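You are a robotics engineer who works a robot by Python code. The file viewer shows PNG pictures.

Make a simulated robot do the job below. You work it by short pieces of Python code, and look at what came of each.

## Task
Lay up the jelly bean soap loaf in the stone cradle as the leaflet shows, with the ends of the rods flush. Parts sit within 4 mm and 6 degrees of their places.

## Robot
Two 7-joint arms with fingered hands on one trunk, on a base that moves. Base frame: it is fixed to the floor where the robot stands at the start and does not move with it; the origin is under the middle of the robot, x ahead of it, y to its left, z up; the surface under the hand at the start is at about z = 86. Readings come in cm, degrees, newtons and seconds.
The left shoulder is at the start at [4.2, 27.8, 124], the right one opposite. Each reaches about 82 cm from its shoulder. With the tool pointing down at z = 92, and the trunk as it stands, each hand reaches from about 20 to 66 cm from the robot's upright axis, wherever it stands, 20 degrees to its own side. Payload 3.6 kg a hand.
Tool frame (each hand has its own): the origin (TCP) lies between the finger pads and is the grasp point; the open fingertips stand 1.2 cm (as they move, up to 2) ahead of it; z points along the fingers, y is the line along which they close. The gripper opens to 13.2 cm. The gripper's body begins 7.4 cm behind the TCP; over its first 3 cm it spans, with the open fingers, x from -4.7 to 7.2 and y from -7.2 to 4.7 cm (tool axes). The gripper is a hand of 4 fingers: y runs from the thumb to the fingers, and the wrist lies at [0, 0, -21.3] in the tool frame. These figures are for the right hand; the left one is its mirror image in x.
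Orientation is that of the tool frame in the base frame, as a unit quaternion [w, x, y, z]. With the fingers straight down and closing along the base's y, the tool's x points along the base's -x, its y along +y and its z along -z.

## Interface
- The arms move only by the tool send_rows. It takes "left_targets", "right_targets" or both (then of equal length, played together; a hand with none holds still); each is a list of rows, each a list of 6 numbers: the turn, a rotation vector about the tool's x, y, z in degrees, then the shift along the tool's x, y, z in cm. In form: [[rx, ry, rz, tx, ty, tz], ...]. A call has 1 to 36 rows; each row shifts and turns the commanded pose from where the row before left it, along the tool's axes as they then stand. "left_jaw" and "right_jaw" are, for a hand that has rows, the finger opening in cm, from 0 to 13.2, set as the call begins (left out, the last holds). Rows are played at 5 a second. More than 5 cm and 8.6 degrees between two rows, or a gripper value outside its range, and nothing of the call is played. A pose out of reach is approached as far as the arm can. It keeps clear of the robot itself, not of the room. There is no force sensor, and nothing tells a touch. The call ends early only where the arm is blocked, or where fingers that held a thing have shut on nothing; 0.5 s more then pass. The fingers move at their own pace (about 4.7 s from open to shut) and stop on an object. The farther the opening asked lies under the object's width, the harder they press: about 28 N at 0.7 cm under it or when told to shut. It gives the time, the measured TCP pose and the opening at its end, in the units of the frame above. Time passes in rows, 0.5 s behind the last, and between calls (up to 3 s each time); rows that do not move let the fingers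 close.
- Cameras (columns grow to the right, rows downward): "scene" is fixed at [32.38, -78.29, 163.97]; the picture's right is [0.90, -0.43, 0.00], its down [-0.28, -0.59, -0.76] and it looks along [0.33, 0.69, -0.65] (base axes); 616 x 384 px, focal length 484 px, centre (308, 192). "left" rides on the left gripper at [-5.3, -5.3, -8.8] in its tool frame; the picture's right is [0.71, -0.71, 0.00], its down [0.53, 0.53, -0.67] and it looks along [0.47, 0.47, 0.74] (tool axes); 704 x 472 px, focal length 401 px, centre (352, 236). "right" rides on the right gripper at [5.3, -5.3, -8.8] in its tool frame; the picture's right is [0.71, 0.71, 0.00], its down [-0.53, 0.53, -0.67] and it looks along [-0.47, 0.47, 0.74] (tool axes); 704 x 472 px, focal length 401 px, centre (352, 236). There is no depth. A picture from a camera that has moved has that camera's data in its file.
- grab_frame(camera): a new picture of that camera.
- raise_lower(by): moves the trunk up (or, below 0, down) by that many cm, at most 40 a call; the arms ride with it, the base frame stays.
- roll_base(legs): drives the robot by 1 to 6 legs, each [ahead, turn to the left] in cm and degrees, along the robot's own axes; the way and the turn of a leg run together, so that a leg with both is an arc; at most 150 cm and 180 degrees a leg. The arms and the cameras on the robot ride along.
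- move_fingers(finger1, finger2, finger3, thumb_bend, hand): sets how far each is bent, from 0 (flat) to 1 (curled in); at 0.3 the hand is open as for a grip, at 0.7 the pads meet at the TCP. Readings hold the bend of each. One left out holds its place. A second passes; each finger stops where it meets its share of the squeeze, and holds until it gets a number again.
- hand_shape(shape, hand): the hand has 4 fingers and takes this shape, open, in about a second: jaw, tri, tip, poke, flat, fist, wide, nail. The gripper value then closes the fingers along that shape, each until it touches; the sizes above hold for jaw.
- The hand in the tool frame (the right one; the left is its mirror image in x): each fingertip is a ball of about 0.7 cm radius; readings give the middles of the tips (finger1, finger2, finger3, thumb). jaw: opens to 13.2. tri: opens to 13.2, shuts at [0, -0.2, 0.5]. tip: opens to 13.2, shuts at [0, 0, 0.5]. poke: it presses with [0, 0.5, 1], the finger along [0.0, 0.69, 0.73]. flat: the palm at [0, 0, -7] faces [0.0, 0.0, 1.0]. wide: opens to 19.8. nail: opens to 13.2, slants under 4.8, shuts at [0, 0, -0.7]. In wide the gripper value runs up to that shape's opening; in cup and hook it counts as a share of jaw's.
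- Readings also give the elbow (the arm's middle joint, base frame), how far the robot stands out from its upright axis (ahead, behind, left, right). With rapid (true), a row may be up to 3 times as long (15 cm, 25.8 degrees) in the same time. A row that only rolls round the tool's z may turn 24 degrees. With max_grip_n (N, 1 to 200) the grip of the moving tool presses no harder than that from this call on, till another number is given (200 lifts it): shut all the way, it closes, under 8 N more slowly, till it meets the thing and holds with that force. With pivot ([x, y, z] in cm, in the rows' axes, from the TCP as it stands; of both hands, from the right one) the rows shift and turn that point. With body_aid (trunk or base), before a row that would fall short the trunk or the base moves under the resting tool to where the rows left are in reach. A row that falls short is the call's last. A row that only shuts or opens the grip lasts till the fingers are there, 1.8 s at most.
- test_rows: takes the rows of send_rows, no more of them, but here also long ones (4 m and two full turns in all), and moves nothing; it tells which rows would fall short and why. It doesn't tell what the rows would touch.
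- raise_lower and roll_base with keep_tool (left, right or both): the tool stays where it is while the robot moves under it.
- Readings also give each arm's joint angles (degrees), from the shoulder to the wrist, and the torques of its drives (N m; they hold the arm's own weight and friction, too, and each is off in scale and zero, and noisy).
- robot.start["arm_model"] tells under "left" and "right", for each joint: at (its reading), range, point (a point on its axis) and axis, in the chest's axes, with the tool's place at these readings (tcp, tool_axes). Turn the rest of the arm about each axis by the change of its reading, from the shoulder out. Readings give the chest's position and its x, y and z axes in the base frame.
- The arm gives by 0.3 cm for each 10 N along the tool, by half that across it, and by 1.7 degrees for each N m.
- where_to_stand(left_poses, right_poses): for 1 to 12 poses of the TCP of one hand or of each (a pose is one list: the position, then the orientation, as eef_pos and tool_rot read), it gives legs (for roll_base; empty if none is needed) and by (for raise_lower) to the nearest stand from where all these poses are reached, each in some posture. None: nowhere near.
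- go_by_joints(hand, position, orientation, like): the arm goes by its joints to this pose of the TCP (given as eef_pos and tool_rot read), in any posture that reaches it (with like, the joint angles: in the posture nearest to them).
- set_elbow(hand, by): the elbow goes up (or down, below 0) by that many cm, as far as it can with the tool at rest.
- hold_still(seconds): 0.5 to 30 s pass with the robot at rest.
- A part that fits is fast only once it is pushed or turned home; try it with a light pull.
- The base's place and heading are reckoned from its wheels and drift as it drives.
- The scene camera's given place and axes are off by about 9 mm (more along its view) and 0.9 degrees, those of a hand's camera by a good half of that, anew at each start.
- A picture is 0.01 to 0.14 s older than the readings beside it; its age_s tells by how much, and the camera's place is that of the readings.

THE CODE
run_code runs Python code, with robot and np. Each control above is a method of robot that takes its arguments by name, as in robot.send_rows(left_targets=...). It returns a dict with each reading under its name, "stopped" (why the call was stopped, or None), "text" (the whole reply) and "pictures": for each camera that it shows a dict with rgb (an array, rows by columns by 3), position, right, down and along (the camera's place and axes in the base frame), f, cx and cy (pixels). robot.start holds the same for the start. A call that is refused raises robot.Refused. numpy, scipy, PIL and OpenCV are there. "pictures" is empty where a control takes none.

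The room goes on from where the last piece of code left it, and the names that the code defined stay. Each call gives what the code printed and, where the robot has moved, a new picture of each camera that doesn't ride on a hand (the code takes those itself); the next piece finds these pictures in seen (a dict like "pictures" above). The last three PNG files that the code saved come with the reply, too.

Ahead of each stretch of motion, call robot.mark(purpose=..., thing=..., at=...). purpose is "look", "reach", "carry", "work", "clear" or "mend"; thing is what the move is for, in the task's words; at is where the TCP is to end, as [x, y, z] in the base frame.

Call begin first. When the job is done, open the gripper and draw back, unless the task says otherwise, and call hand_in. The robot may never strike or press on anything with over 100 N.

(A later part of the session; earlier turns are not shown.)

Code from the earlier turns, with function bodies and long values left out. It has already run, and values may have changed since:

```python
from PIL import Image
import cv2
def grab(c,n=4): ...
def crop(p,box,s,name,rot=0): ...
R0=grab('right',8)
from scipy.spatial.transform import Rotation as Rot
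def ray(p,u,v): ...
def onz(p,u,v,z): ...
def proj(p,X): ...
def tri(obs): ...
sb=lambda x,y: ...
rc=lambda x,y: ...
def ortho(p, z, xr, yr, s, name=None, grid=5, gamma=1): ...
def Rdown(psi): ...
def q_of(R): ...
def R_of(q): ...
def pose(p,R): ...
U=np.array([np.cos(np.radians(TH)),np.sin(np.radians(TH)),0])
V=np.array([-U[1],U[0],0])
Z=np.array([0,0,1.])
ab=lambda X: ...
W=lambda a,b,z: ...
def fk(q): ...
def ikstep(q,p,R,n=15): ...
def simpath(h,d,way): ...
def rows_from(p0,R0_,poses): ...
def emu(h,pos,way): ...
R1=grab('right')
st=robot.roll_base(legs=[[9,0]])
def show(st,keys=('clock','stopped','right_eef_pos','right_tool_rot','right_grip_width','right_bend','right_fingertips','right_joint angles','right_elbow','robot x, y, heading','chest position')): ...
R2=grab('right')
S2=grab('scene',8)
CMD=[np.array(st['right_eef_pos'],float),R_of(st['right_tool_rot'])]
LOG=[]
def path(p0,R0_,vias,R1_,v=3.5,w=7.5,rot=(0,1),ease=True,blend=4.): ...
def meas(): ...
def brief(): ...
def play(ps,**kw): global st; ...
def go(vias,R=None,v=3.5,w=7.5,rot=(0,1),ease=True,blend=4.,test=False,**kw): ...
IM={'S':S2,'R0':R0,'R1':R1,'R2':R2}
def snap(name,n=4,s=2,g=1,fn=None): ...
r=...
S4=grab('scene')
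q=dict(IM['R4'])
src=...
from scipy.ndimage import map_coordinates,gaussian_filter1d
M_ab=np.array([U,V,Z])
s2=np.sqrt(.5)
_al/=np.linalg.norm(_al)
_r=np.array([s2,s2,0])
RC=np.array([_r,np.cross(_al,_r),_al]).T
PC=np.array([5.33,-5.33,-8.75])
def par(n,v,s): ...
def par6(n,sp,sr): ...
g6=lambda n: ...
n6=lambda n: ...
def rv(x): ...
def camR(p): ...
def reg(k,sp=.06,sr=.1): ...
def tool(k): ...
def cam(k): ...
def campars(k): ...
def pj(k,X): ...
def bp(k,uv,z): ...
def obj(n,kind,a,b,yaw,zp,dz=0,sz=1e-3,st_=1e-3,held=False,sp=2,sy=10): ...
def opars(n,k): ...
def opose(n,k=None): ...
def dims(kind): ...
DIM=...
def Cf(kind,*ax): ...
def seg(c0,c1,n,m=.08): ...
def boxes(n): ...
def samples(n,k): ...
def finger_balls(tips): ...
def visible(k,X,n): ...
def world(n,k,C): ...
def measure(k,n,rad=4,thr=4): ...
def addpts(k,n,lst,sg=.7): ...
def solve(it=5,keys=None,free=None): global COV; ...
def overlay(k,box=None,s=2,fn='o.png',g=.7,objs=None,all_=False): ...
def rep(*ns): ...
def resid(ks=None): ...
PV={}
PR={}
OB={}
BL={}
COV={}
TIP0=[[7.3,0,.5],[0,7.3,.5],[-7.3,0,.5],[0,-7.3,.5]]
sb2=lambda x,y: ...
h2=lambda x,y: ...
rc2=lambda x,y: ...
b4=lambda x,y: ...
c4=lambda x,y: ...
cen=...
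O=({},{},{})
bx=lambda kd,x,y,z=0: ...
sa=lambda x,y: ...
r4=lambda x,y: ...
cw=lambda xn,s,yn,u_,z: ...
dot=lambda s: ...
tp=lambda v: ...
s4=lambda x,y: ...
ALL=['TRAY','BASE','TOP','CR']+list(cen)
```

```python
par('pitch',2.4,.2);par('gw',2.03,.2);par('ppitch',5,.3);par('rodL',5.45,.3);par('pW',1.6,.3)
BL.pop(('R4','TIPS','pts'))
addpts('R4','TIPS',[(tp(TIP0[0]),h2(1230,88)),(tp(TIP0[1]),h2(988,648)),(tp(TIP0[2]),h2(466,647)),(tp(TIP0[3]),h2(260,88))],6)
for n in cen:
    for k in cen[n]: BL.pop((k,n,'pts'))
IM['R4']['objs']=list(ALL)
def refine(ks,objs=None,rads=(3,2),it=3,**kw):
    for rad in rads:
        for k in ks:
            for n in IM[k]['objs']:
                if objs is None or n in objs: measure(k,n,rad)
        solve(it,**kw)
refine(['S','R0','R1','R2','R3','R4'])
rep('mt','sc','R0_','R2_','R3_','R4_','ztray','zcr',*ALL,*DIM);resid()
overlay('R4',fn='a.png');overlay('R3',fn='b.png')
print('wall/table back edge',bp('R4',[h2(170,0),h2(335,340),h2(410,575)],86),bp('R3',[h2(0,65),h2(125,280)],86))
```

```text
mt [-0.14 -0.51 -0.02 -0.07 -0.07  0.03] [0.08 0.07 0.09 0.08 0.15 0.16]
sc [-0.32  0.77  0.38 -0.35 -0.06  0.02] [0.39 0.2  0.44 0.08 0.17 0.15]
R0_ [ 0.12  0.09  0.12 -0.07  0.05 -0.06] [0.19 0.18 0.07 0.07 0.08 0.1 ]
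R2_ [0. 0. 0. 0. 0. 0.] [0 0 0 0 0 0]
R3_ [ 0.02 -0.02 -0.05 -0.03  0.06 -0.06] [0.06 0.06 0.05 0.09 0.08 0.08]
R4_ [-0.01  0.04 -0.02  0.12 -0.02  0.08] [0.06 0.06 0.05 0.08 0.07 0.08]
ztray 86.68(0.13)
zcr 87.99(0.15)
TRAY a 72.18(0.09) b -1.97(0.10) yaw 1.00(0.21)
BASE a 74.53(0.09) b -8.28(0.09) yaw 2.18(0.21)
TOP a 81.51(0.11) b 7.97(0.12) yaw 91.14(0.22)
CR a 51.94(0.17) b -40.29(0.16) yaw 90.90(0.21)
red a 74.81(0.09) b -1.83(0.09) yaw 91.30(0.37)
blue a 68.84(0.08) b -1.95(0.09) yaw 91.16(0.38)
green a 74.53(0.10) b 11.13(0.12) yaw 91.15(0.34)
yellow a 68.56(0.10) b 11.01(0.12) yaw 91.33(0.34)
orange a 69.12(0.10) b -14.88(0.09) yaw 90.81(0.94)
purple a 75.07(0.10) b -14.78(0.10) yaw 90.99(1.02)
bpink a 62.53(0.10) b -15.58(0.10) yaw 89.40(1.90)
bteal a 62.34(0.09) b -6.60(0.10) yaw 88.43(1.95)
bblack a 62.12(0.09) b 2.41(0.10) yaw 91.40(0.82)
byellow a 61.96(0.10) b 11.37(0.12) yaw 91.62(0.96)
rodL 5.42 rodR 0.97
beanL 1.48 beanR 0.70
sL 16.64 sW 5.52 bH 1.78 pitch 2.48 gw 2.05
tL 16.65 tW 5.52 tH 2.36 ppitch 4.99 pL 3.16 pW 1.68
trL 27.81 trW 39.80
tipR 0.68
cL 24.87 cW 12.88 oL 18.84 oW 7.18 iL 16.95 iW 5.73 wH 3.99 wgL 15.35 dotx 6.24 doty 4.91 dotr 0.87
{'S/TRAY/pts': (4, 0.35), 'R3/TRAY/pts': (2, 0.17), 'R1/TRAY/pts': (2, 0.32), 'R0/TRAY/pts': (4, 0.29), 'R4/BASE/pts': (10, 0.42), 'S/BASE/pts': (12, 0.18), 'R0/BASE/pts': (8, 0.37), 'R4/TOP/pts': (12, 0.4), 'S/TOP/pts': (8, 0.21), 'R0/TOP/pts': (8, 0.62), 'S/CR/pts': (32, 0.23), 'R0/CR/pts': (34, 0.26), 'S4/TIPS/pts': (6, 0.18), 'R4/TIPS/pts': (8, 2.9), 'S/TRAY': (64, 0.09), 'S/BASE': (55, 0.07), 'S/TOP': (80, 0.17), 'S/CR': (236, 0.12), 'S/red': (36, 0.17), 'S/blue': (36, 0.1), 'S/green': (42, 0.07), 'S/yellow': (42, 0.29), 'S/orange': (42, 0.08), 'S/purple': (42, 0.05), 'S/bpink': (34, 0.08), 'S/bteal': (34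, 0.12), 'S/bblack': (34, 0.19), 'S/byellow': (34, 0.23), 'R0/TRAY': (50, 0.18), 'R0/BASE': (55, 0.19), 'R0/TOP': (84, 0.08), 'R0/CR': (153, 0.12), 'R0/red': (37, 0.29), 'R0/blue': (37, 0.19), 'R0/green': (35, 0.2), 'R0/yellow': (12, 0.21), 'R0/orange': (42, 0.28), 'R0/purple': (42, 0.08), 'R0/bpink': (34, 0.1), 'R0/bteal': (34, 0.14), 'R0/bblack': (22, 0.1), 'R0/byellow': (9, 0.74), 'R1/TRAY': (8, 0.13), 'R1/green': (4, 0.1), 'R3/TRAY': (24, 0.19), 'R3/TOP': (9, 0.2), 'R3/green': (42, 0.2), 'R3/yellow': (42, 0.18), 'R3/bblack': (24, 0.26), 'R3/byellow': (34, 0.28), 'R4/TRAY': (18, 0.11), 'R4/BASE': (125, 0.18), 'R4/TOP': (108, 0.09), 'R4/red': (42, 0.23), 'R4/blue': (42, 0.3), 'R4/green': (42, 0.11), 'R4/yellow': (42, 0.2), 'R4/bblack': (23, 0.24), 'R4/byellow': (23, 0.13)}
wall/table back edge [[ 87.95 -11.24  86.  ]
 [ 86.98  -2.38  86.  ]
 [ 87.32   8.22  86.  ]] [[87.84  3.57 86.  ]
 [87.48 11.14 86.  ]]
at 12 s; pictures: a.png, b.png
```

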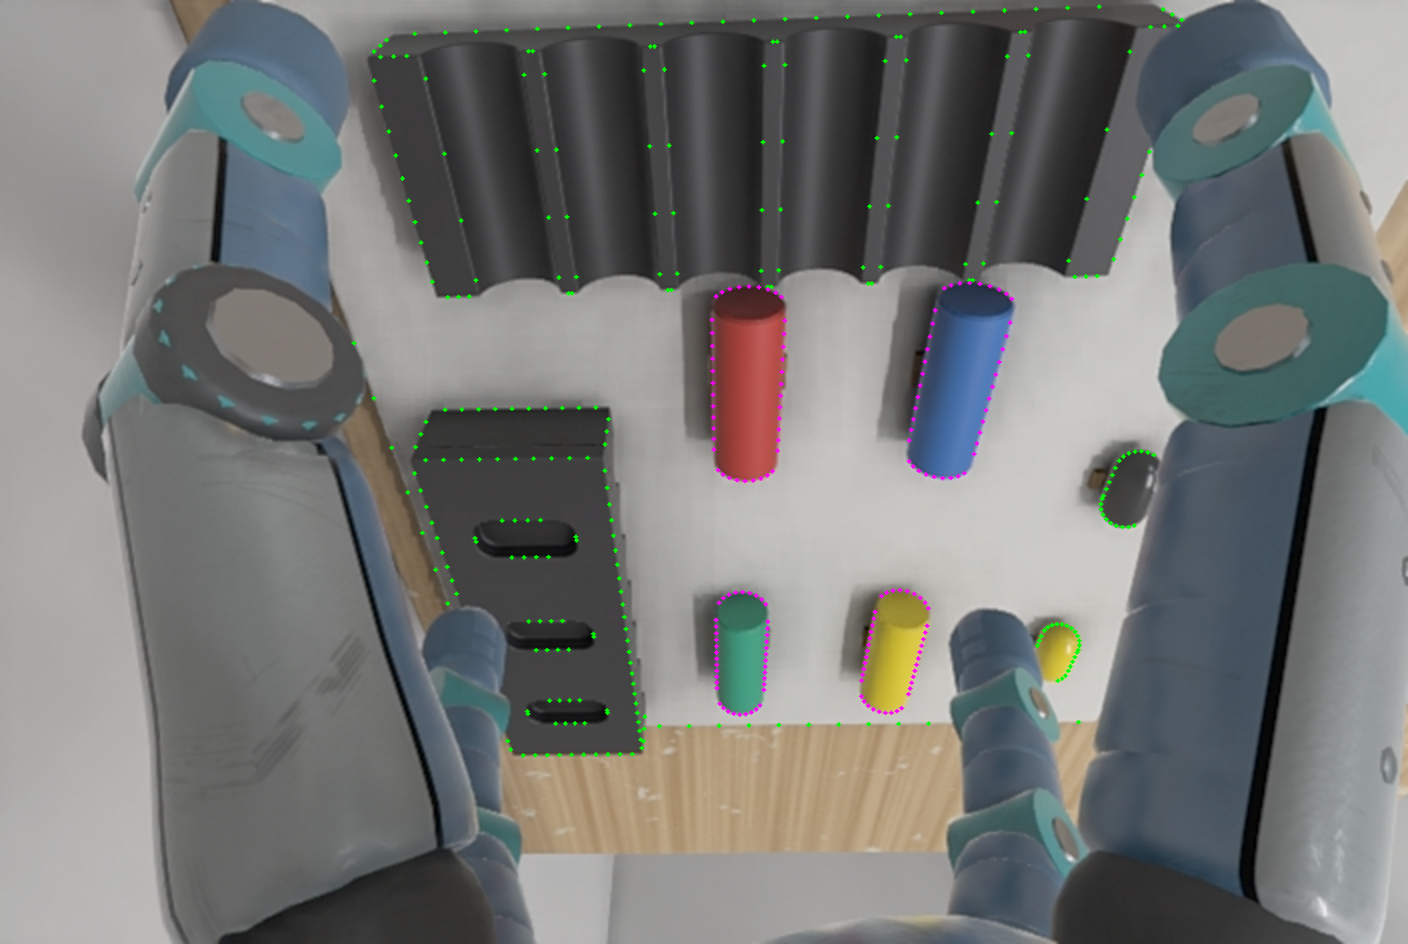

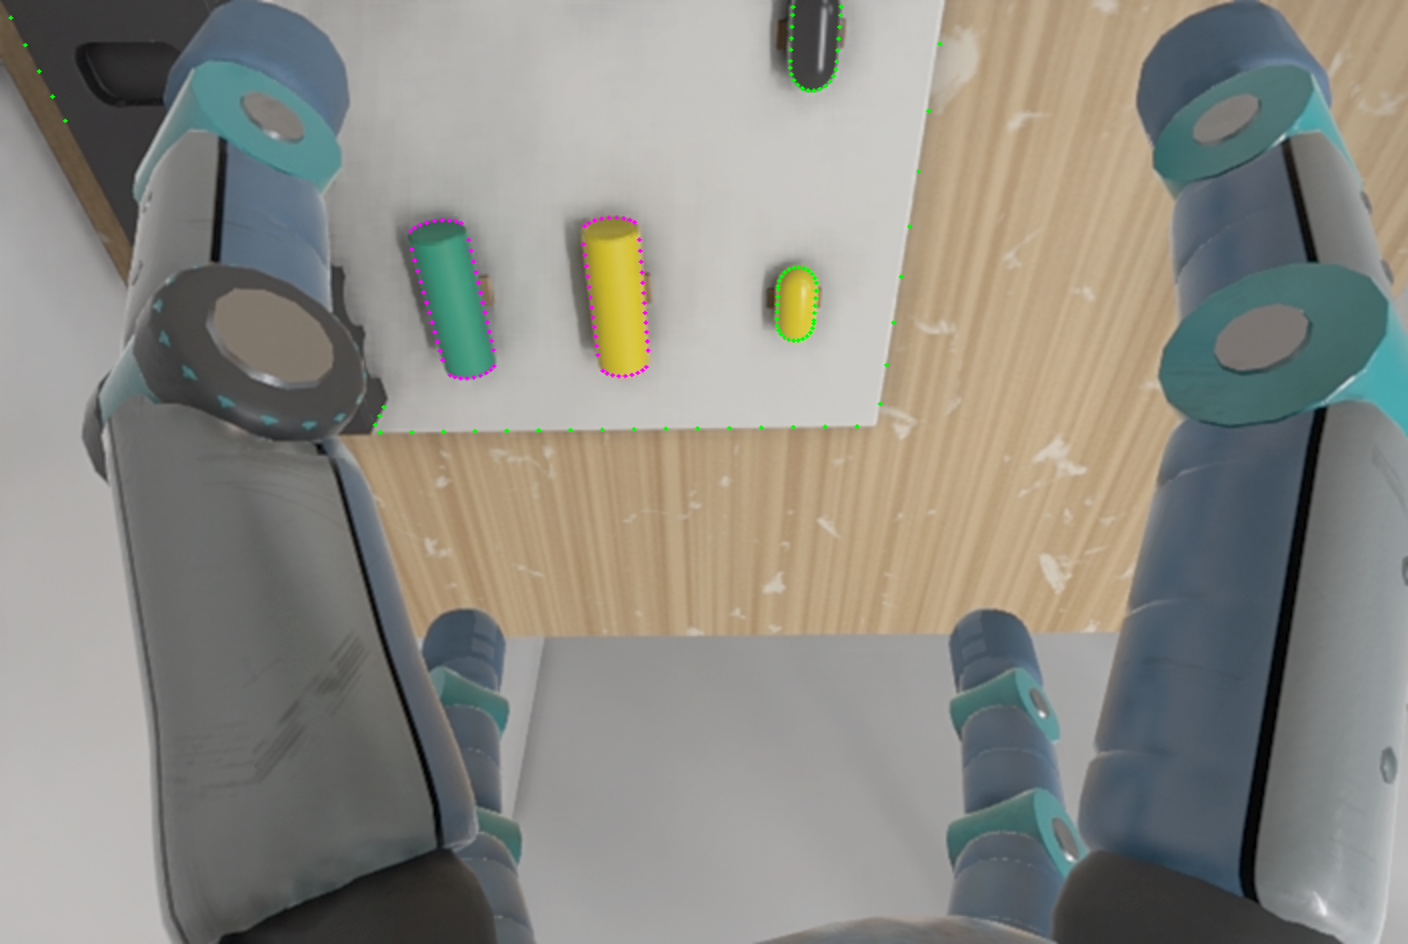

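```python
def at_obj(n,x=0,y=0,z=0):
    R,t=opose(n);return t+R@np.array([x,y,z],float)
Wv=lambda v:M_ab.T@np.asarray(v,float)
g=at_obj('BASE',1.25)
robot.mark(purpose='reach',thing='grooved bottom slab',at=Wv([g[0],g[1],88.8]).tolist())
go(W(g[0],g[1],91.5),15+45+PV['BASE.yaw'],v=1.3,right_jaw=10.0)
def look(k,objs=None,rads=(5,2.5),fn='a.png',sp=.07,sr=.1,**kw):
    snap(k,s=0);reg(k,sp,sr);IM[k]['objs']=list(objs or ALL)
    refine([k],rads=rads[:1],keys=[(k,n) for n in IM[k]['objs']],free=lambda p:p.startswith(k+'_'))
    refine([k],rads=rads[1:],it=2,**kw);rep('mt',k+'_');resid([k])
    Rt,t=tool(k);print('tool',t,'ypr',Rot.from_matrix(Rt@np.diag([-1.,1,-1])).as_euler('ZYX',degrees=True),'tool-cmd',t-ab(CMD[0]))
    if fn: overlay(k,fn=fn)
look('R5');rep('ztray','BASE')
```

```text
t 14.1 stop None | ab [75.75 -8.26 91.59] ypr [62.01 -0.06  0.1 ] | meas-cmd [-0.03 -0.03  0.09] [ 0.1   0.06 -0.18] | w 9.74
   q [49.3, 87.9, -69.0, 89.4, -85.2, 67.0, 100.4] elbow [ 59.2  -29.21 124.  ] tq [10.66, 9.98, 6.44, -0.38, -0.04, 0.03, 0.0] 
   tips [[5.59, -0.02, 0.46], [-0.02, 5.74, 0.52], [-5.74, -0.02, 0.48], [0.05, -5.57, 0.5]] [0.4, 0.4, 0.4, 0.41]
mt [-0.14 -0.52 -0.03 -0.07 -0.08 -0.01] [0.08 0.06 0.09 0.07 0.14 0.15]
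R5_ [-0.03  0.03  0.01  0.   -0.04  0.05] [0.05 0.05 0.05 0.06 0.07 0.06]
{'R5/TRAY': (8, 0.19), 'R5/BASE': (75, 0.19), 'R5/TOP': (41, 0.07), 'R5/red': (34, 0.12), 'R5/blue': (23, 0.21), 'R5/green': (42, 0.08), 'R5/yellow': (29, 0.16), 'R5/orange': (7, 0.36), 'R5/purple': (14, 0.59)}
tool [75.73 -8.26 91.54] ypr [47.08 -0.08  0.21] tool-cmd [-0.05 -0.03  0.04]
ztray 86.64(0.12)
BASE a 74.56(0.08) b -8.29(0.08) yaw 2.19(0.20)
at 14 s; pictures: scene, a.png
```

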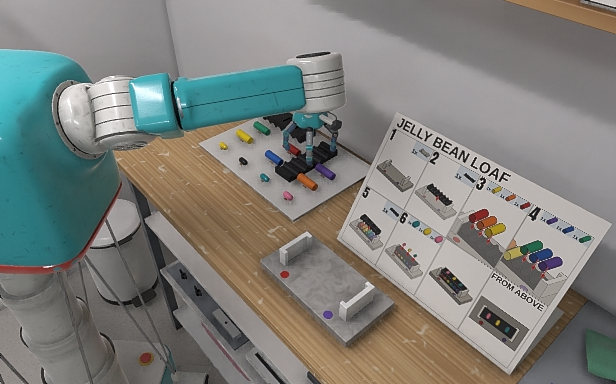

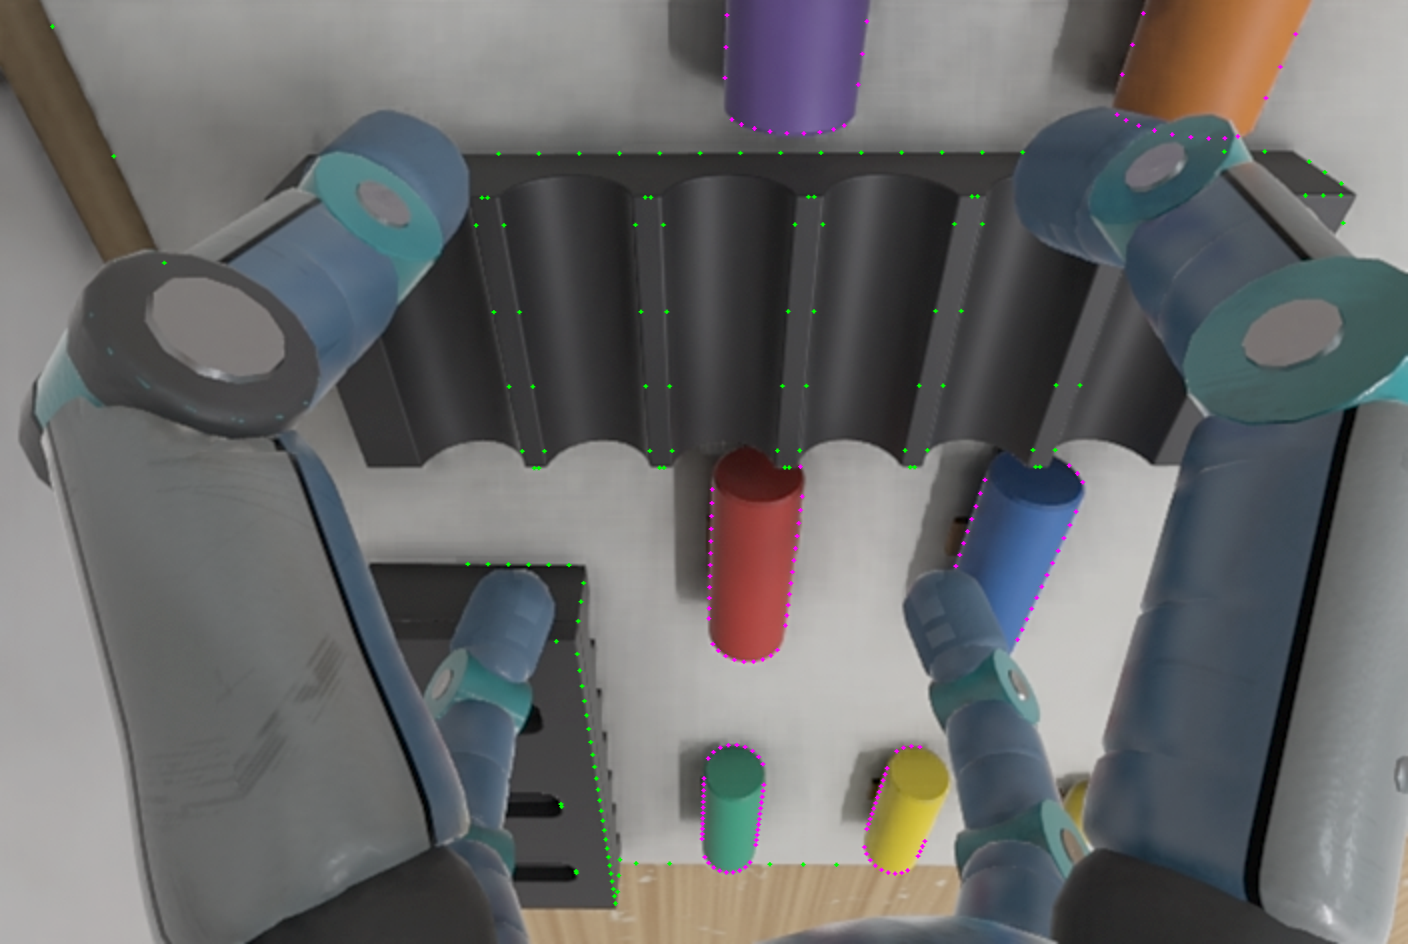

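```python
g=at_obj('BASE',1.25)
go(W(g[0]+.03,g[1]+.02,88.0),62.25,v=1.0)
def grip(w,n=1,**kw): return play([(CMD[0],CMD[1])]*n,right_jaw=w,**kw)
grip(6.8,2,max_grip_n=16)
snap('R6',g=.7);
```

```text
t 15.5 stop None | ab [75.83 -8.34 87.99] ypr [61.85  0.1   0.06] | meas-cmd [-0.02 -0.11 -0.01] [-0.06  0.1  -0.4 ] | w 9.74
   q [46.8, 84.6, -70.1, 86.5, -87.0, 63.5, 100.0] elbow [ 59.21 -28.44 122.15] tq [11.47, 9.88, 6.85, -0.79, -0.02, 0.1, -0.11] 
   tips [[5.69, 0.0, 0.5], [-0.02, 5.74, 0.52], [-5.74, -0.02, 0.48], [0.05, -5.57, 0.5]] [0.4, 0.4, 0.4, 0.41]
t 17.0 stop None | ab [75.83 -8.3  88.02] ypr [62.01  0.1   0.06] | meas-cmd [-0.02 -0.07  0.02] [-0.06  0.1  -0.24] | w 7.71
   q [46.8, 84.6, -70.1, 86.5, -87.0, 63.5, 100.0] elbow [ 59.21 -28.44 122.15] tq [10.61, 9.94, 6.65, -0.67, -0.01, 0.15, -0.02] 
   tips [[4.44, -0.05, 0.51], [-0.01, 4.51, 0.52], [-4.32, 0.04, 0.49], [-0.02, -4.62, 0.56]] [0.47, 0.47, 0.47, 0.46]
at 17 s; pictures: scene, R6.png
```

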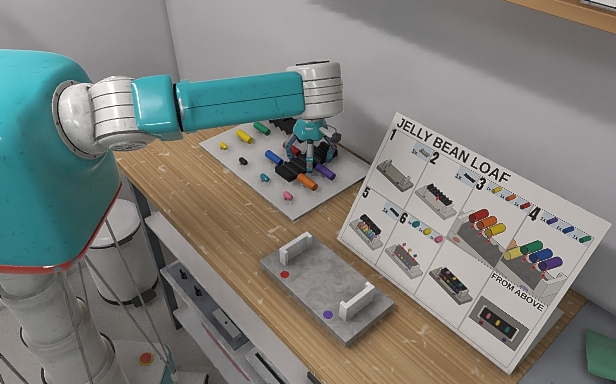

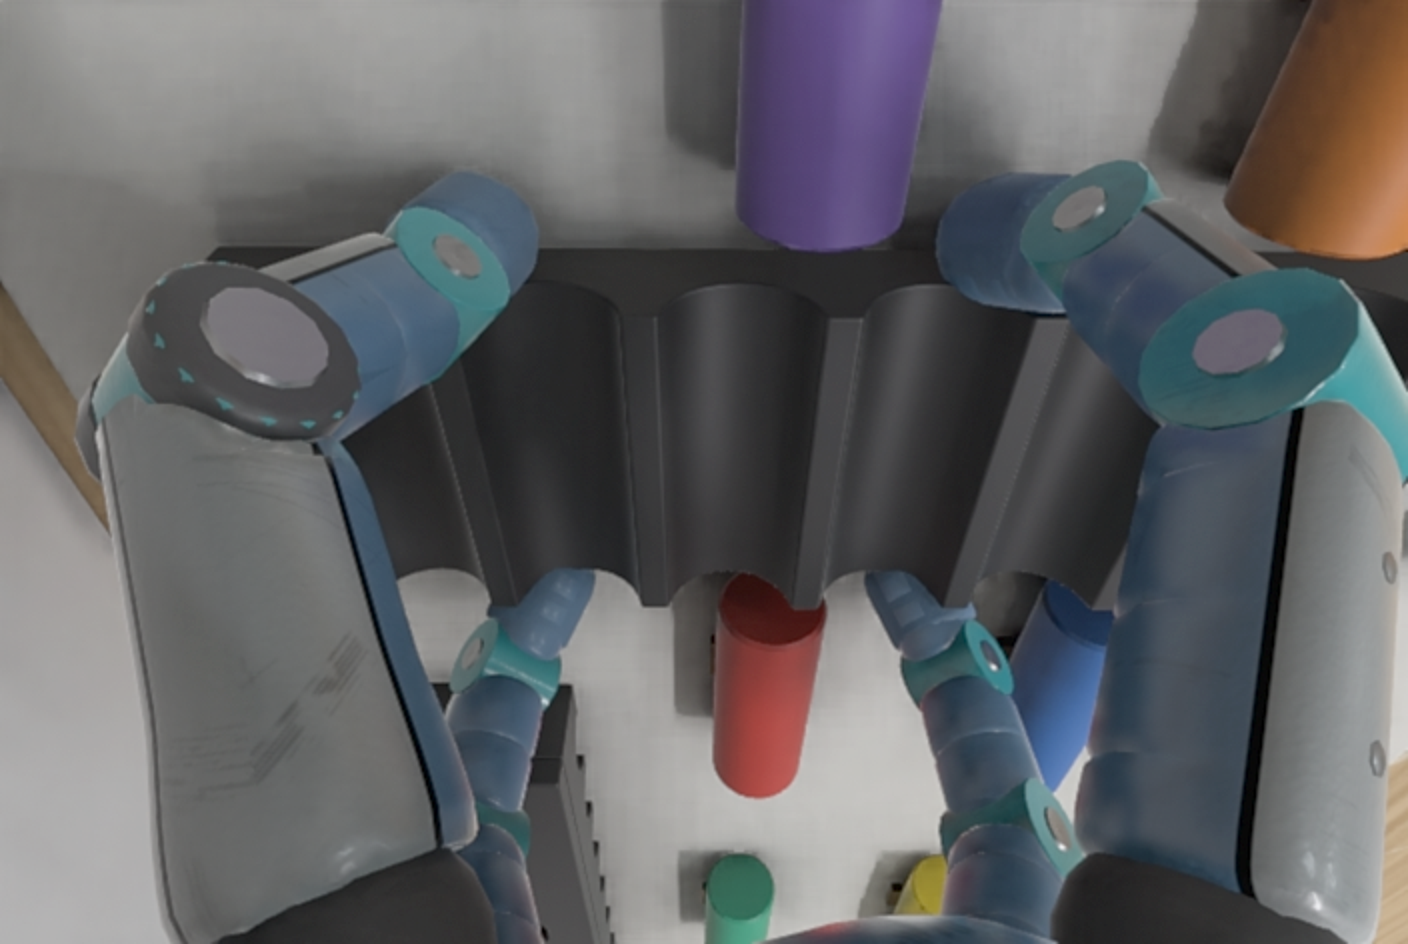

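```python
def toheld(n,k,hn,st_=2,**kw):
    R,t=opose(n,k);Rt,tt=tool(k);Rt=Rt@np.diag([-1.,1,-1]);Rl=Rt.T@R;tl=Rt.T@(t-tt)
    obj(hn,OB[n]['kind'],tl[0],tl[1],np.degrees(np.arctan2(Rl[1,0],Rl[0,0])),[],dz=tl[2],sz=.4,st_=st_,held=True,sp=.4,sy=4)
def fitobj(k,n,rads=(8,4,2.5),ks=None):
    ks=ks or [k]
    for rad in rads:
        for kk in ks: measure(kk,n,rad)
        solve(4,keys=[(kk,n) for kk in ks],free=lambda p:p.startswith(n+'.'))
for n,v in [('trL',28),('trW',40),('cL',25),('cW',13),('pitch',2.5),('ppitch',5),('dotx',6.25)]: PR[n]=(v,max(v*.003,.008))
ALL.remove('BASE')
reg('R6');IM['R6']['objs']=ALL+['BASE']
refine(['R6'],objs=ALL,rads=(4,2),keys=[('R6',n) for n in ALL],free=lambda p:p.startswith('R6_'))
toheld('BASE','R6','hB0');rep('hB0');IM['R6']['objs']=ALL+['hB0'];fitobj('R6','hB0');rep('hB0')
c=at_obj('CR',-1.25)
robot.mark(purpose='carry',thing='grooved bottom slab',at=Wv([c[0],c[1],89.4]).tolist())
p=ab(CMD[0])
go([W(p[0],p[1],94),W(p[0]-3,p[1]-2,96)],v=1.5,blend=2.5)
toheld('BASE','R6','hB')
snap('R7',s=0);reg('R7');IM['R7']['objs']=ALL+['hB'];fitobj('R7','hB');rep('hB');overlay('R7',fn='a.png')
go([W(56,-22,98),W(52,-33,98)],-29,test=True)
```

```text
hB0 a -0.82(0.00) b 0.92(0.00) yaw -44.84(0.00) z -1.44(0.00) p 0.00(0.00) r 0.00(0.00)
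hB0 a -0.86(0.01) b 0.88(0.01) yaw -45.24(0.10) z -1.39(0.01) p 0.21(0.12) r 0.04(0.23)
t 19.1 stop None | ab [ 72.82 -10.24  96.08] ypr [62.01  0.    0.  ] | meas-cmd [-0.02 -0.01  0.08] [ 0.   -0.   -0.24] | w 7.7
   q [48.9, 97.4, -66.5, 100.7, -82.8, 68.5, 103.3] elbow [ 56.77 -32.47 127.83] tq [10.4, 9.45, 7.31, -1.1, 0.06, 0.28, -0.11] 
   tips [[4.44, -0.05, 0.51], [-0.01, 4.51, 0.52], [-4.32, 0.04, 0.49], [-0.02, -4.62, 0.56]] [0.47, 0.47, 0.47, 0.46]
hB a -0.87(0.01) b 0.87(0.01) yaw -45.26(0.08) z -1.39(0.01) p 0.12(0.11) r -0.32(0.21)
16 every row is in reach
right fingertips at the last pose, as now bent (base frame): [[54.8, -16.3, 97.6], [60.9, -14.5, 97.6], [62.5, -20.6, 97.6], [56.4, -22.5, 97.6]]
at 19 s; pictures: scene, a.png
```

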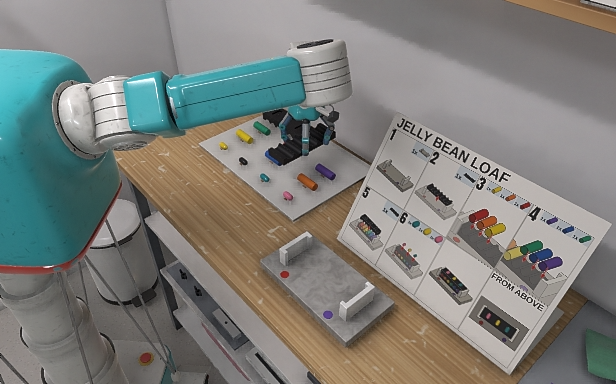

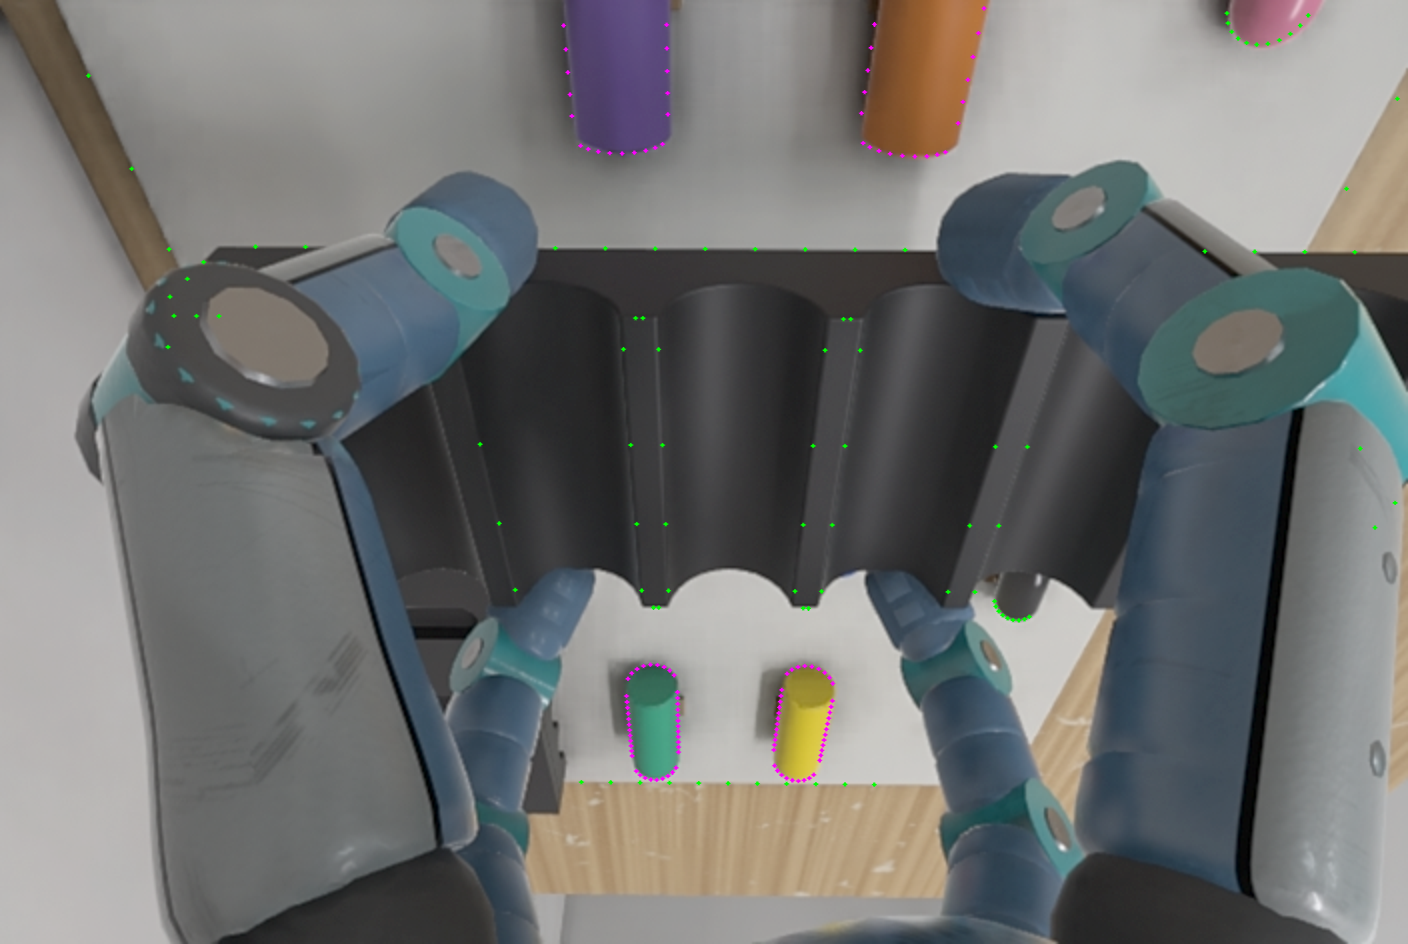

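```python
def finger_pt(k,uv,axis):
    R,t=cam(k);Rt,tt=tool(k);o=Rt.T@(t-tt);d=Rt.T@R@np.array([(uv[0]-352)/400.6,(uv[1]-236)/400.6,1]);return o+d*((-.7*np.sign(-o[axis])-o[axis])/d[axis])
for k,a,b in [('R4',(270,335),(272,116)),('R5',(216,325),(383,202)),('R7',(265,333),(456,256))]: print(k,finger_pt(k,h2(*a),0),finger_pt(k,h2(*b),0))
go([W(56,-22,98),W(52,-33,98)],-29,v=3,w=7)
look('R8',objs=ALL+['hB'],rads=(7,2.5));rep('CR','zcr','hB','cradle')
```

```text
R4 [ 0.7  -5.86 -3.75] [ 0.7  -6.89 -1.25]
R5 [ 0.7  -6.16 -3.96] [ 0.7  -5.77 -1.26]
R7 [ 0.7  -5.89 -3.76] [ 0.7  -4.95 -1.24]
t 23.0 stop None | ab [ 51.97 -33.06  98.26] ypr [-28.96  -0.03  -0.11] | meas-cmd [-0.03 -0.06  0.26] [-0.11  0.03  0.04] | w 7.59
   q [27.8, 146.8, -94.8, 136.9, -68.3, 25.2, 159.7] elbow [ 39.08 -36.53 145.34] tq [-0.62, 9.48, 2.83, -1.33, -0.01, 0.17, -0.03] 
   tips [[4.44, -0.05, 0.51], [-0.01, 4.51, 0.52], [-4.32, 0.04, 0.49], [0.03, -4.42, 0.43]] [0.47, 0.47, 0.47, 0.46]
mt [-0.15 -0.55 -0.03 -0.07 -0.04 -0.04] [0.06 0.05 0.09 0.06 0.11 0.12]
R8_ [-0.02 -0.01 -0.03  0.01  0.06 -0.03] [0.06 0.06 0.05 0.08 0.09 0.08]
{'R8/CR': (49, 0.23), 'R8/hB': (54, 0.8)}
tool [ 51.93 -33.08  98.17] ypr [-44.13  -0.04  -0.03] tool-cmd [-0.07 -0.08  0.17]
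CR a 51.95(0.09) b -40.43(0.06) yaw 90.95(0.15)
zcr 87.89(0.10)
hB a -0.83(0.05) b 0.86(0.05) yaw -45.26(0.16) z -1.41(0.09) p 0.06(0.11) r -0.24(0.20)
cL 24.99 cW 12.96 oL 18.94 oW 7.23 iL 17.02 iW 5.75 wH 4.00 wgL 15.42 dotx 6.26 doty 4.94 dotr 0.88
at 23 s; pictures: scene, a.png
```

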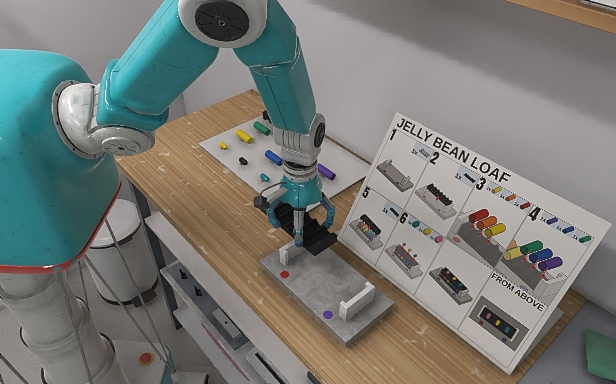

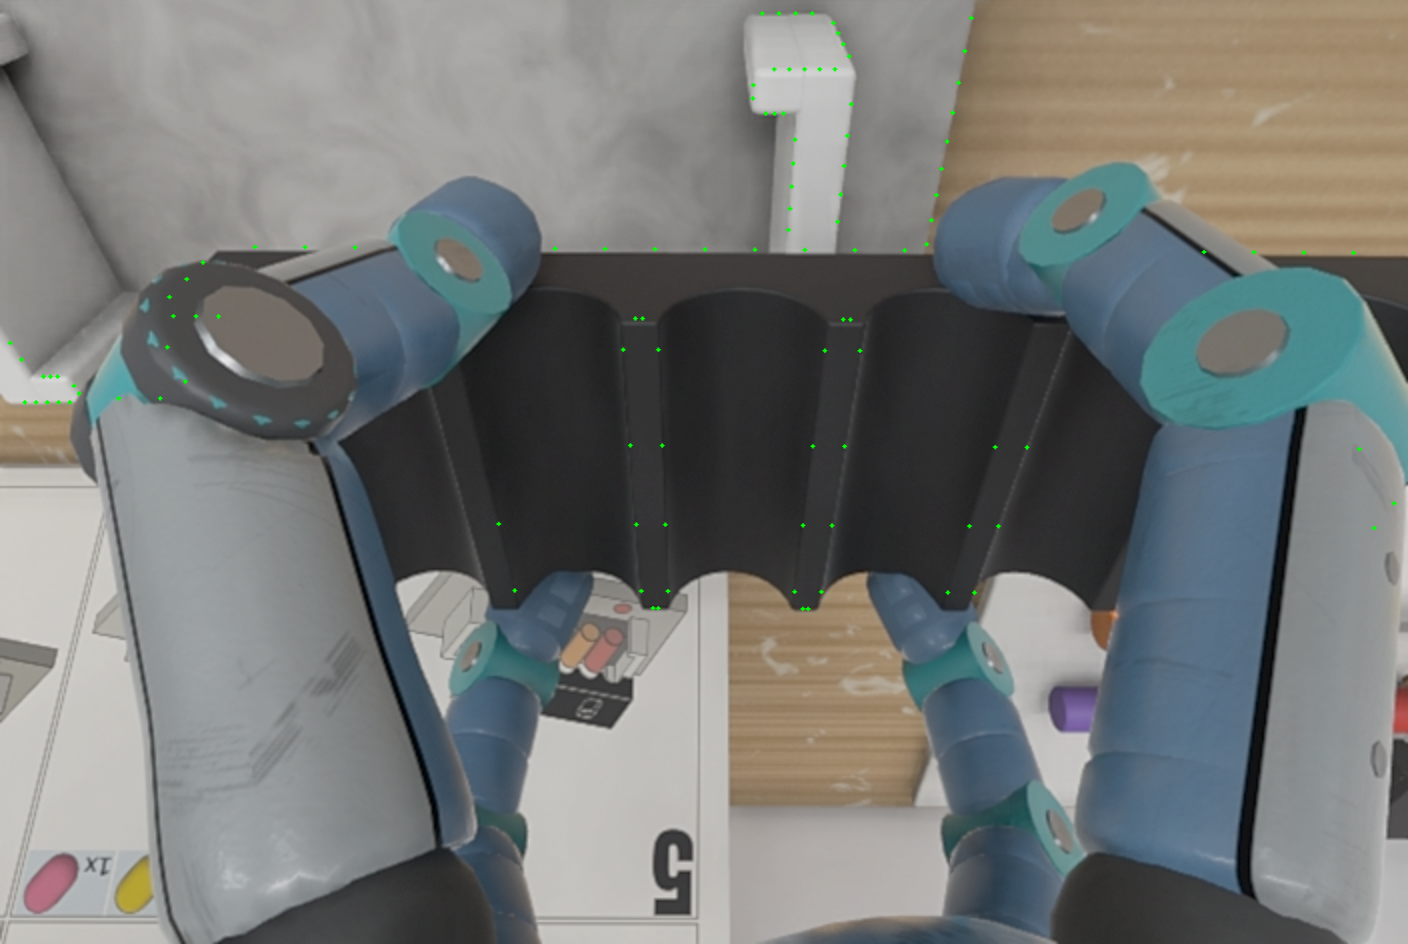

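```python
def finger_balls(tips):
    B=[]
    for v in np.array(tips,float):
        r=np.hypot(v[0],v[1]);j=np.argmax(np.abs(v[:2]));e=np.zeros(3);e[j]=np.sign(v[j])
        rr=[.7,3.4,4.55,5.6,7.3,10.5]
        ch=[(3.0,-8.5,1.15),(np.interp(r,rr,[4,5.5,5.9,6.16,5.86,7.8]),np.interp(r,rr,[-3.1,-3.5,-3.76,-3.96,-3.75,-5]),1.15),(np.interp(r,rr,[1.6,4,4.95,5.77,6.89,9.6]),v[2]-1.75,.95),(r,v[2],.8)]
        for a,b in zip(ch,ch[1:]):
            for s in np.linspace(0,1,8):
                x=np.array(a)*(1-s)+np.array(b)*s;B.append(np.r_[e*x[0]+[0,0,x[1]],x[2]])
    return np.array(B)
def dropobs(n):
    for x in [x for x in BL if x[1]==n]: BL.pop(x)
def inhand(k,hn,rads=(6,3,2)):
    dropobs(hn);fitobj(k,hn,rads);r=BL[(k,hn)]['f']();print('inhand',len(r),np.median(np.abs(r)).round(2),end=' ');rep(hn);dropobs(hn)
def look(k,hn=None,rads=(6,2.5),fn='a.png',sp=.07,sr=.1,glob=True,s=2):
    snap(k,s=0);reg(k,sp,sr);IM[k]['objs']=ALL+([hn] if hn else [])
    loc=dict(keys=[(k,n) for n in ALL],free=lambda p:p.startswith(k+'_'))
    refine([k],objs=ALL,rads=rads[:1],**loc)
    refine([k],objs=ALL,rads=rads[1:],it=2,**({} if glob else loc));rep('mt',k+'_');resid([k])
    if hn: inhand(k,hn)
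    Rt,t=tool(k);print('tool',t,'ypr',Rot.from_matrix(Rt@np.diag([-1.,1,-1])).as_euler('ZYX',degrees=True),'tool-cmd',t-ab(CMD[0]))
    if fn: overlay(k,fn=fn,s=s)
def rel(k,hn,ref):
    R,t=opose(hn,k);Rr,tr=opose(ref);return Rr.T@(t-tr),Rot.from_matrix(Rr.T@R).as_euler('ZYX',degrees=True)
def aim(k,hn,pos,yaw,bias=1.,level=False):
    # commanded pose that puts the held thing at pos (table frame) with this yaw (mod 180)
    R,t=opose(hn,k);Rt,tt=tool(k);cp,cR=IM[k]['cmd']
    y0=np.degrees(np.arctan2(R[1,0],R[0,0]));dy=(yaw-y0+90)%180-90;D=rv([0,0,dy])
    if level: D=rv([0,0,y0+dy])@R.T
    return Wv(np.asarray(pos)+D@(tt-t)-bias*(tt-ab(cp))),Rot.from_matrix(M_ab.T@D@M_ab)*cR
dropobs('hB');dropobs('hB0');inhand('R8','hB')
p1,R1_=aim('R8','hB',at_obj('CR',0,0,4.9),PV['CR.yaw'])
go([p1,p1-4.9*Z],R1_,test=True)
go([p1+1.5*Z+V,p1],R1_,v=2,blend=3)
look('R9','hB');rep('CR','zcr');print(rel('R9','hB','CR'))
IM['S9']=grab('scene');reg('S9');IM['S9']['tool']='R9';IM['S9']['objs']=['CR','hB'];overlay('S9',(260,200,400,340),8,fn='b.png')
```

```text
inhand 44 0.32 hB a -0.79(0.01) b 0.89(0.01) yaw -45.38(0.13) z -1.41(0.01) p -0.12(0.22) r -0.13(0.22)
5 every row is in reach
right fingertips at the last pose, as now bent (base frame): [[57.0, -24.6, 88.7], [63.1, -22.8, 88.7], [64.8, -28.8, 88.7], [58.7, -30.7, 88.7]]
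t 24.7 stop None | ab [ 51.81 -41.58  94.04] ypr [-28.49   0.     0.  ] | meas-cmd [-0.16 -0.03  0.  ] [-0.    0.    0.06] | w 7.59
   q [35.4, 140.4, -114.8, 122.5, -54.1, 20.7, 132.1] elbow [ 40.14 -38.98 141.91] tq [-3.28, 9.0, 2.38, -1.78, -0.06, 0.03, 0.0] 
   tips [[4.44, -0.05, 0.51], [-0.01, 4.51, 0.52], [-4.32, 0.04, 0.49], [0.03, -4.42, 0.43]] [0.47, 0.47, 0.47, 0.46]
mt [-0.15 -0.55 -0.04 -0.07 -0.07 -0.07] [0.06 0.05 0.09 0.06 0.1  0.11]
R9_ [ 0.   -0.02  0.03 -0.11  0.01  0.09] [0.05 0.05 0.04 0.08 0.09 0.06]
{'R9/CR': (57, 0.38)}
inhand 44 0.3 hB a -0.79(0.01) b 0.90(0.01) yaw -45.40(0.14) z -1.40(0.01) p -0.23(0.22) r 0.06(0.22)
tool [ 51.83 -41.6   94.08] ypr [-43.54  -0.04   0.06] tool-cmd [-0.15 -0.05  0.04]
CR a 51.93(0.08) b -40.42(0.05) yaw 90.92(0.13)
zcr 87.91(0.10)
(array([0.01, 0.06, 4.77]), array([-179.85,   -0.21,    0.14]))
at 25 s; pictures: scene, a.png, b.png
```

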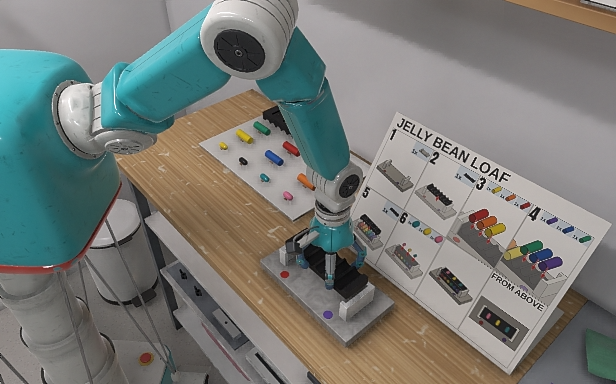

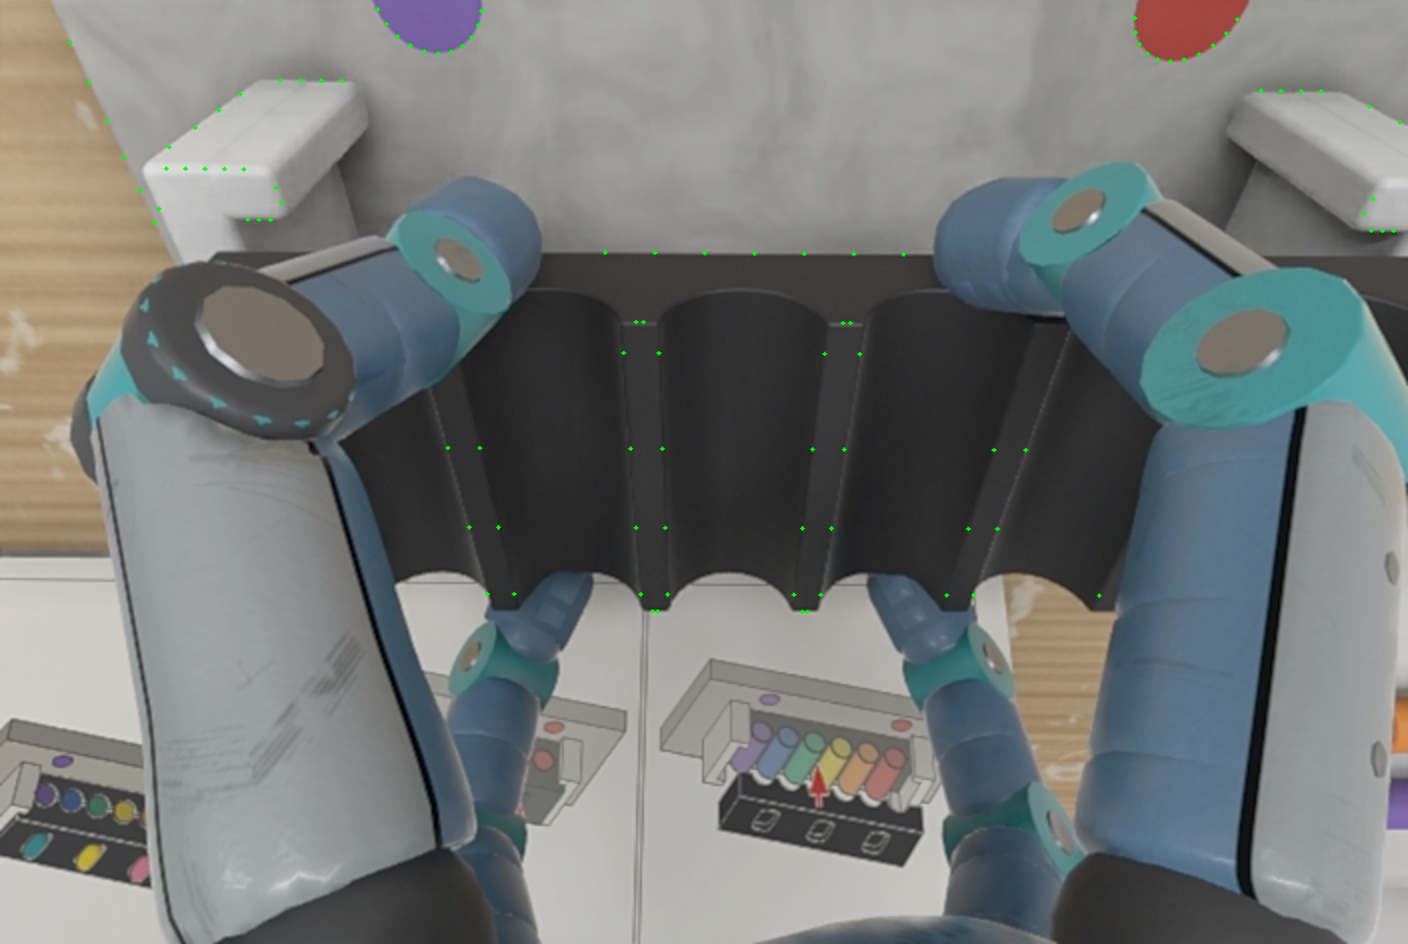

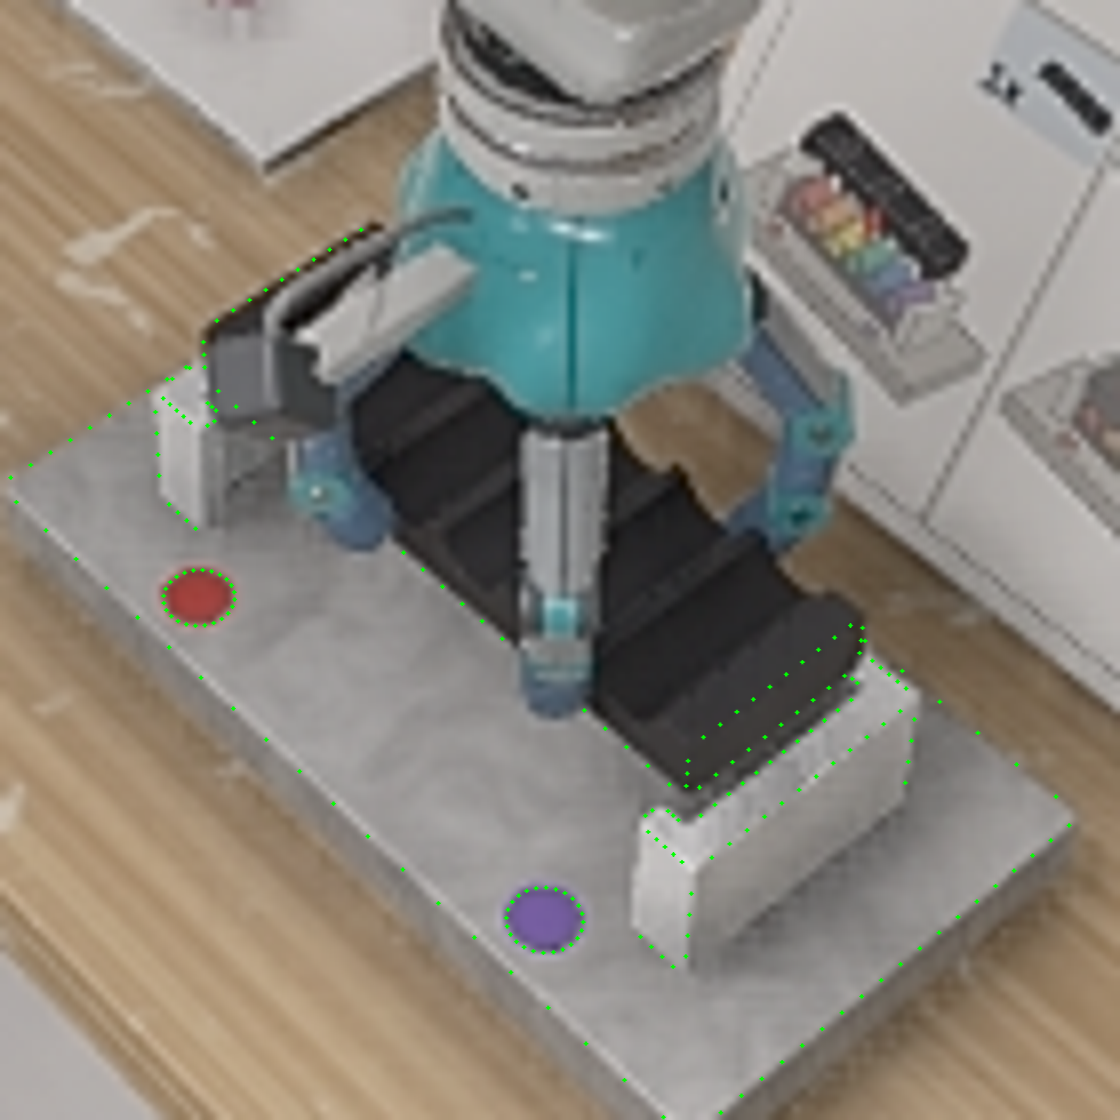

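```python
p1,R1_=aim('R9','hB',at_obj('CR',0,0,3.2),PV['CR.yaw'])
go([p1+1.2*Z,p1],R1_,v=.6,blend=.3)
look('R10','hB');d,e=rel('R10','hB','CR');print(d,e)
if abs(d[2]-3.2)<.25 and np.abs(e[1:]).max()<1:
    p1,R1_=aim('R10','hB',at_obj('CR',0,0,0.0),PV['CR.yaw'])
    go(p1,R1_,v=.8)
    look('R11','hB');print(rel('R11','hB','CR'))
```

```text
t 26.0 stop None | ab [ 52.   -41.67  92.62] ypr [-28.6    0.03   0.11] | meas-cmd [-0.03 -0.11  0.15] [ 0.11 -0.03  0.09] | w 7.58
   q [34.8, 137.1, -116.0, 121.6, -54.2, 17.7, 132.8] elbow [ 41.43 -38.85 141.19] tq [-1.45, 9.54, 1.9, -2.03, 0.1, -0.01, -0.09] 
   tips [[4.44, -0.05, 0.51], [-0.01, 4.51, 0.52], [-4.32, 0.04, 0.49], [0.03, -4.42, 0.43]] [0.47, 0.47, 0.47, 0.46]
mt [-0.14 -0.55 -0.05 -0.04 -0.07 -0.12] [0.06 0.05 0.09 0.06 0.1  0.1 ]
R10_ [-0.03  0.03 -0.   -0.09  0.08  0.02] [0.04 0.04 0.04 0.08 0.09 0.06]
{'R10/CR': (49, 0.36)}
inhand 43 0.28 hB a -0.80(0.01) b 0.90(0.01) yaw -45.39(0.14) z -1.39(0.01) p -0.24(0.25) r 0.01(0.22)
tool [ 51.95 -41.59  92.56] ypr [-43.52  -0.     0.02] tool-cmd [-0.09 -0.04  0.09]
[ 0.04 -0.05  3.23] [-179.85   -0.23    0.02]
t 27.5 stop None | ab [ 51.9  -41.63  89.42] ypr [-29.07  -0.11   0.03] | meas-cmd [-0.08 -0.04  0.18] [-0.03 -0.11 -0.23] | w 7.58
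   q [34.3, 130.4, -119.1, 119.3, -53.2, 11.7, 133.3] elbow [ 44.39 -39.2  138.62] tq [-1.36, 9.5, 0.6, -1.67, 0.08, 0.14, -0.11] 
   tips [[4.44, -0.05, 0.51], [-0.01, 4.51, 0.52], [-4.51, -0.03, 0.55], [0.03, -4.42, 0.43]] [0.47, 0.47, 0.47, 0.46]
mt [-0.14 -0.54 -0.05 -0.06 -0.08 -0.1 ] [0.06 0.05 0.09 0.05 0.1  0.1 ]
R11_ [ 0.02 -0.   -0.    0.03 -0.02 -0.  ] [0.04 0.03 0.03 0.08 0.07 0.06]
{'R11/CR': (49, 0.18)}
inhand 43 0.34 hB a -0.80(0.01) b 0.90(0.01) yaw -45.30(0.14) z -1.38(0.01) p -0.17(0.26) r 0.01(0.22)
tool [ 51.92 -41.64  89.4 ] ypr [-44.01  -0.09   0.21] tool-cmd [-0.06 -0.05  0.15]
(array([-0.01, -0.04,  0.08]), array([179.76,  -0.09,   0.22]))
at 27 s; pictures: scene, a.png
```

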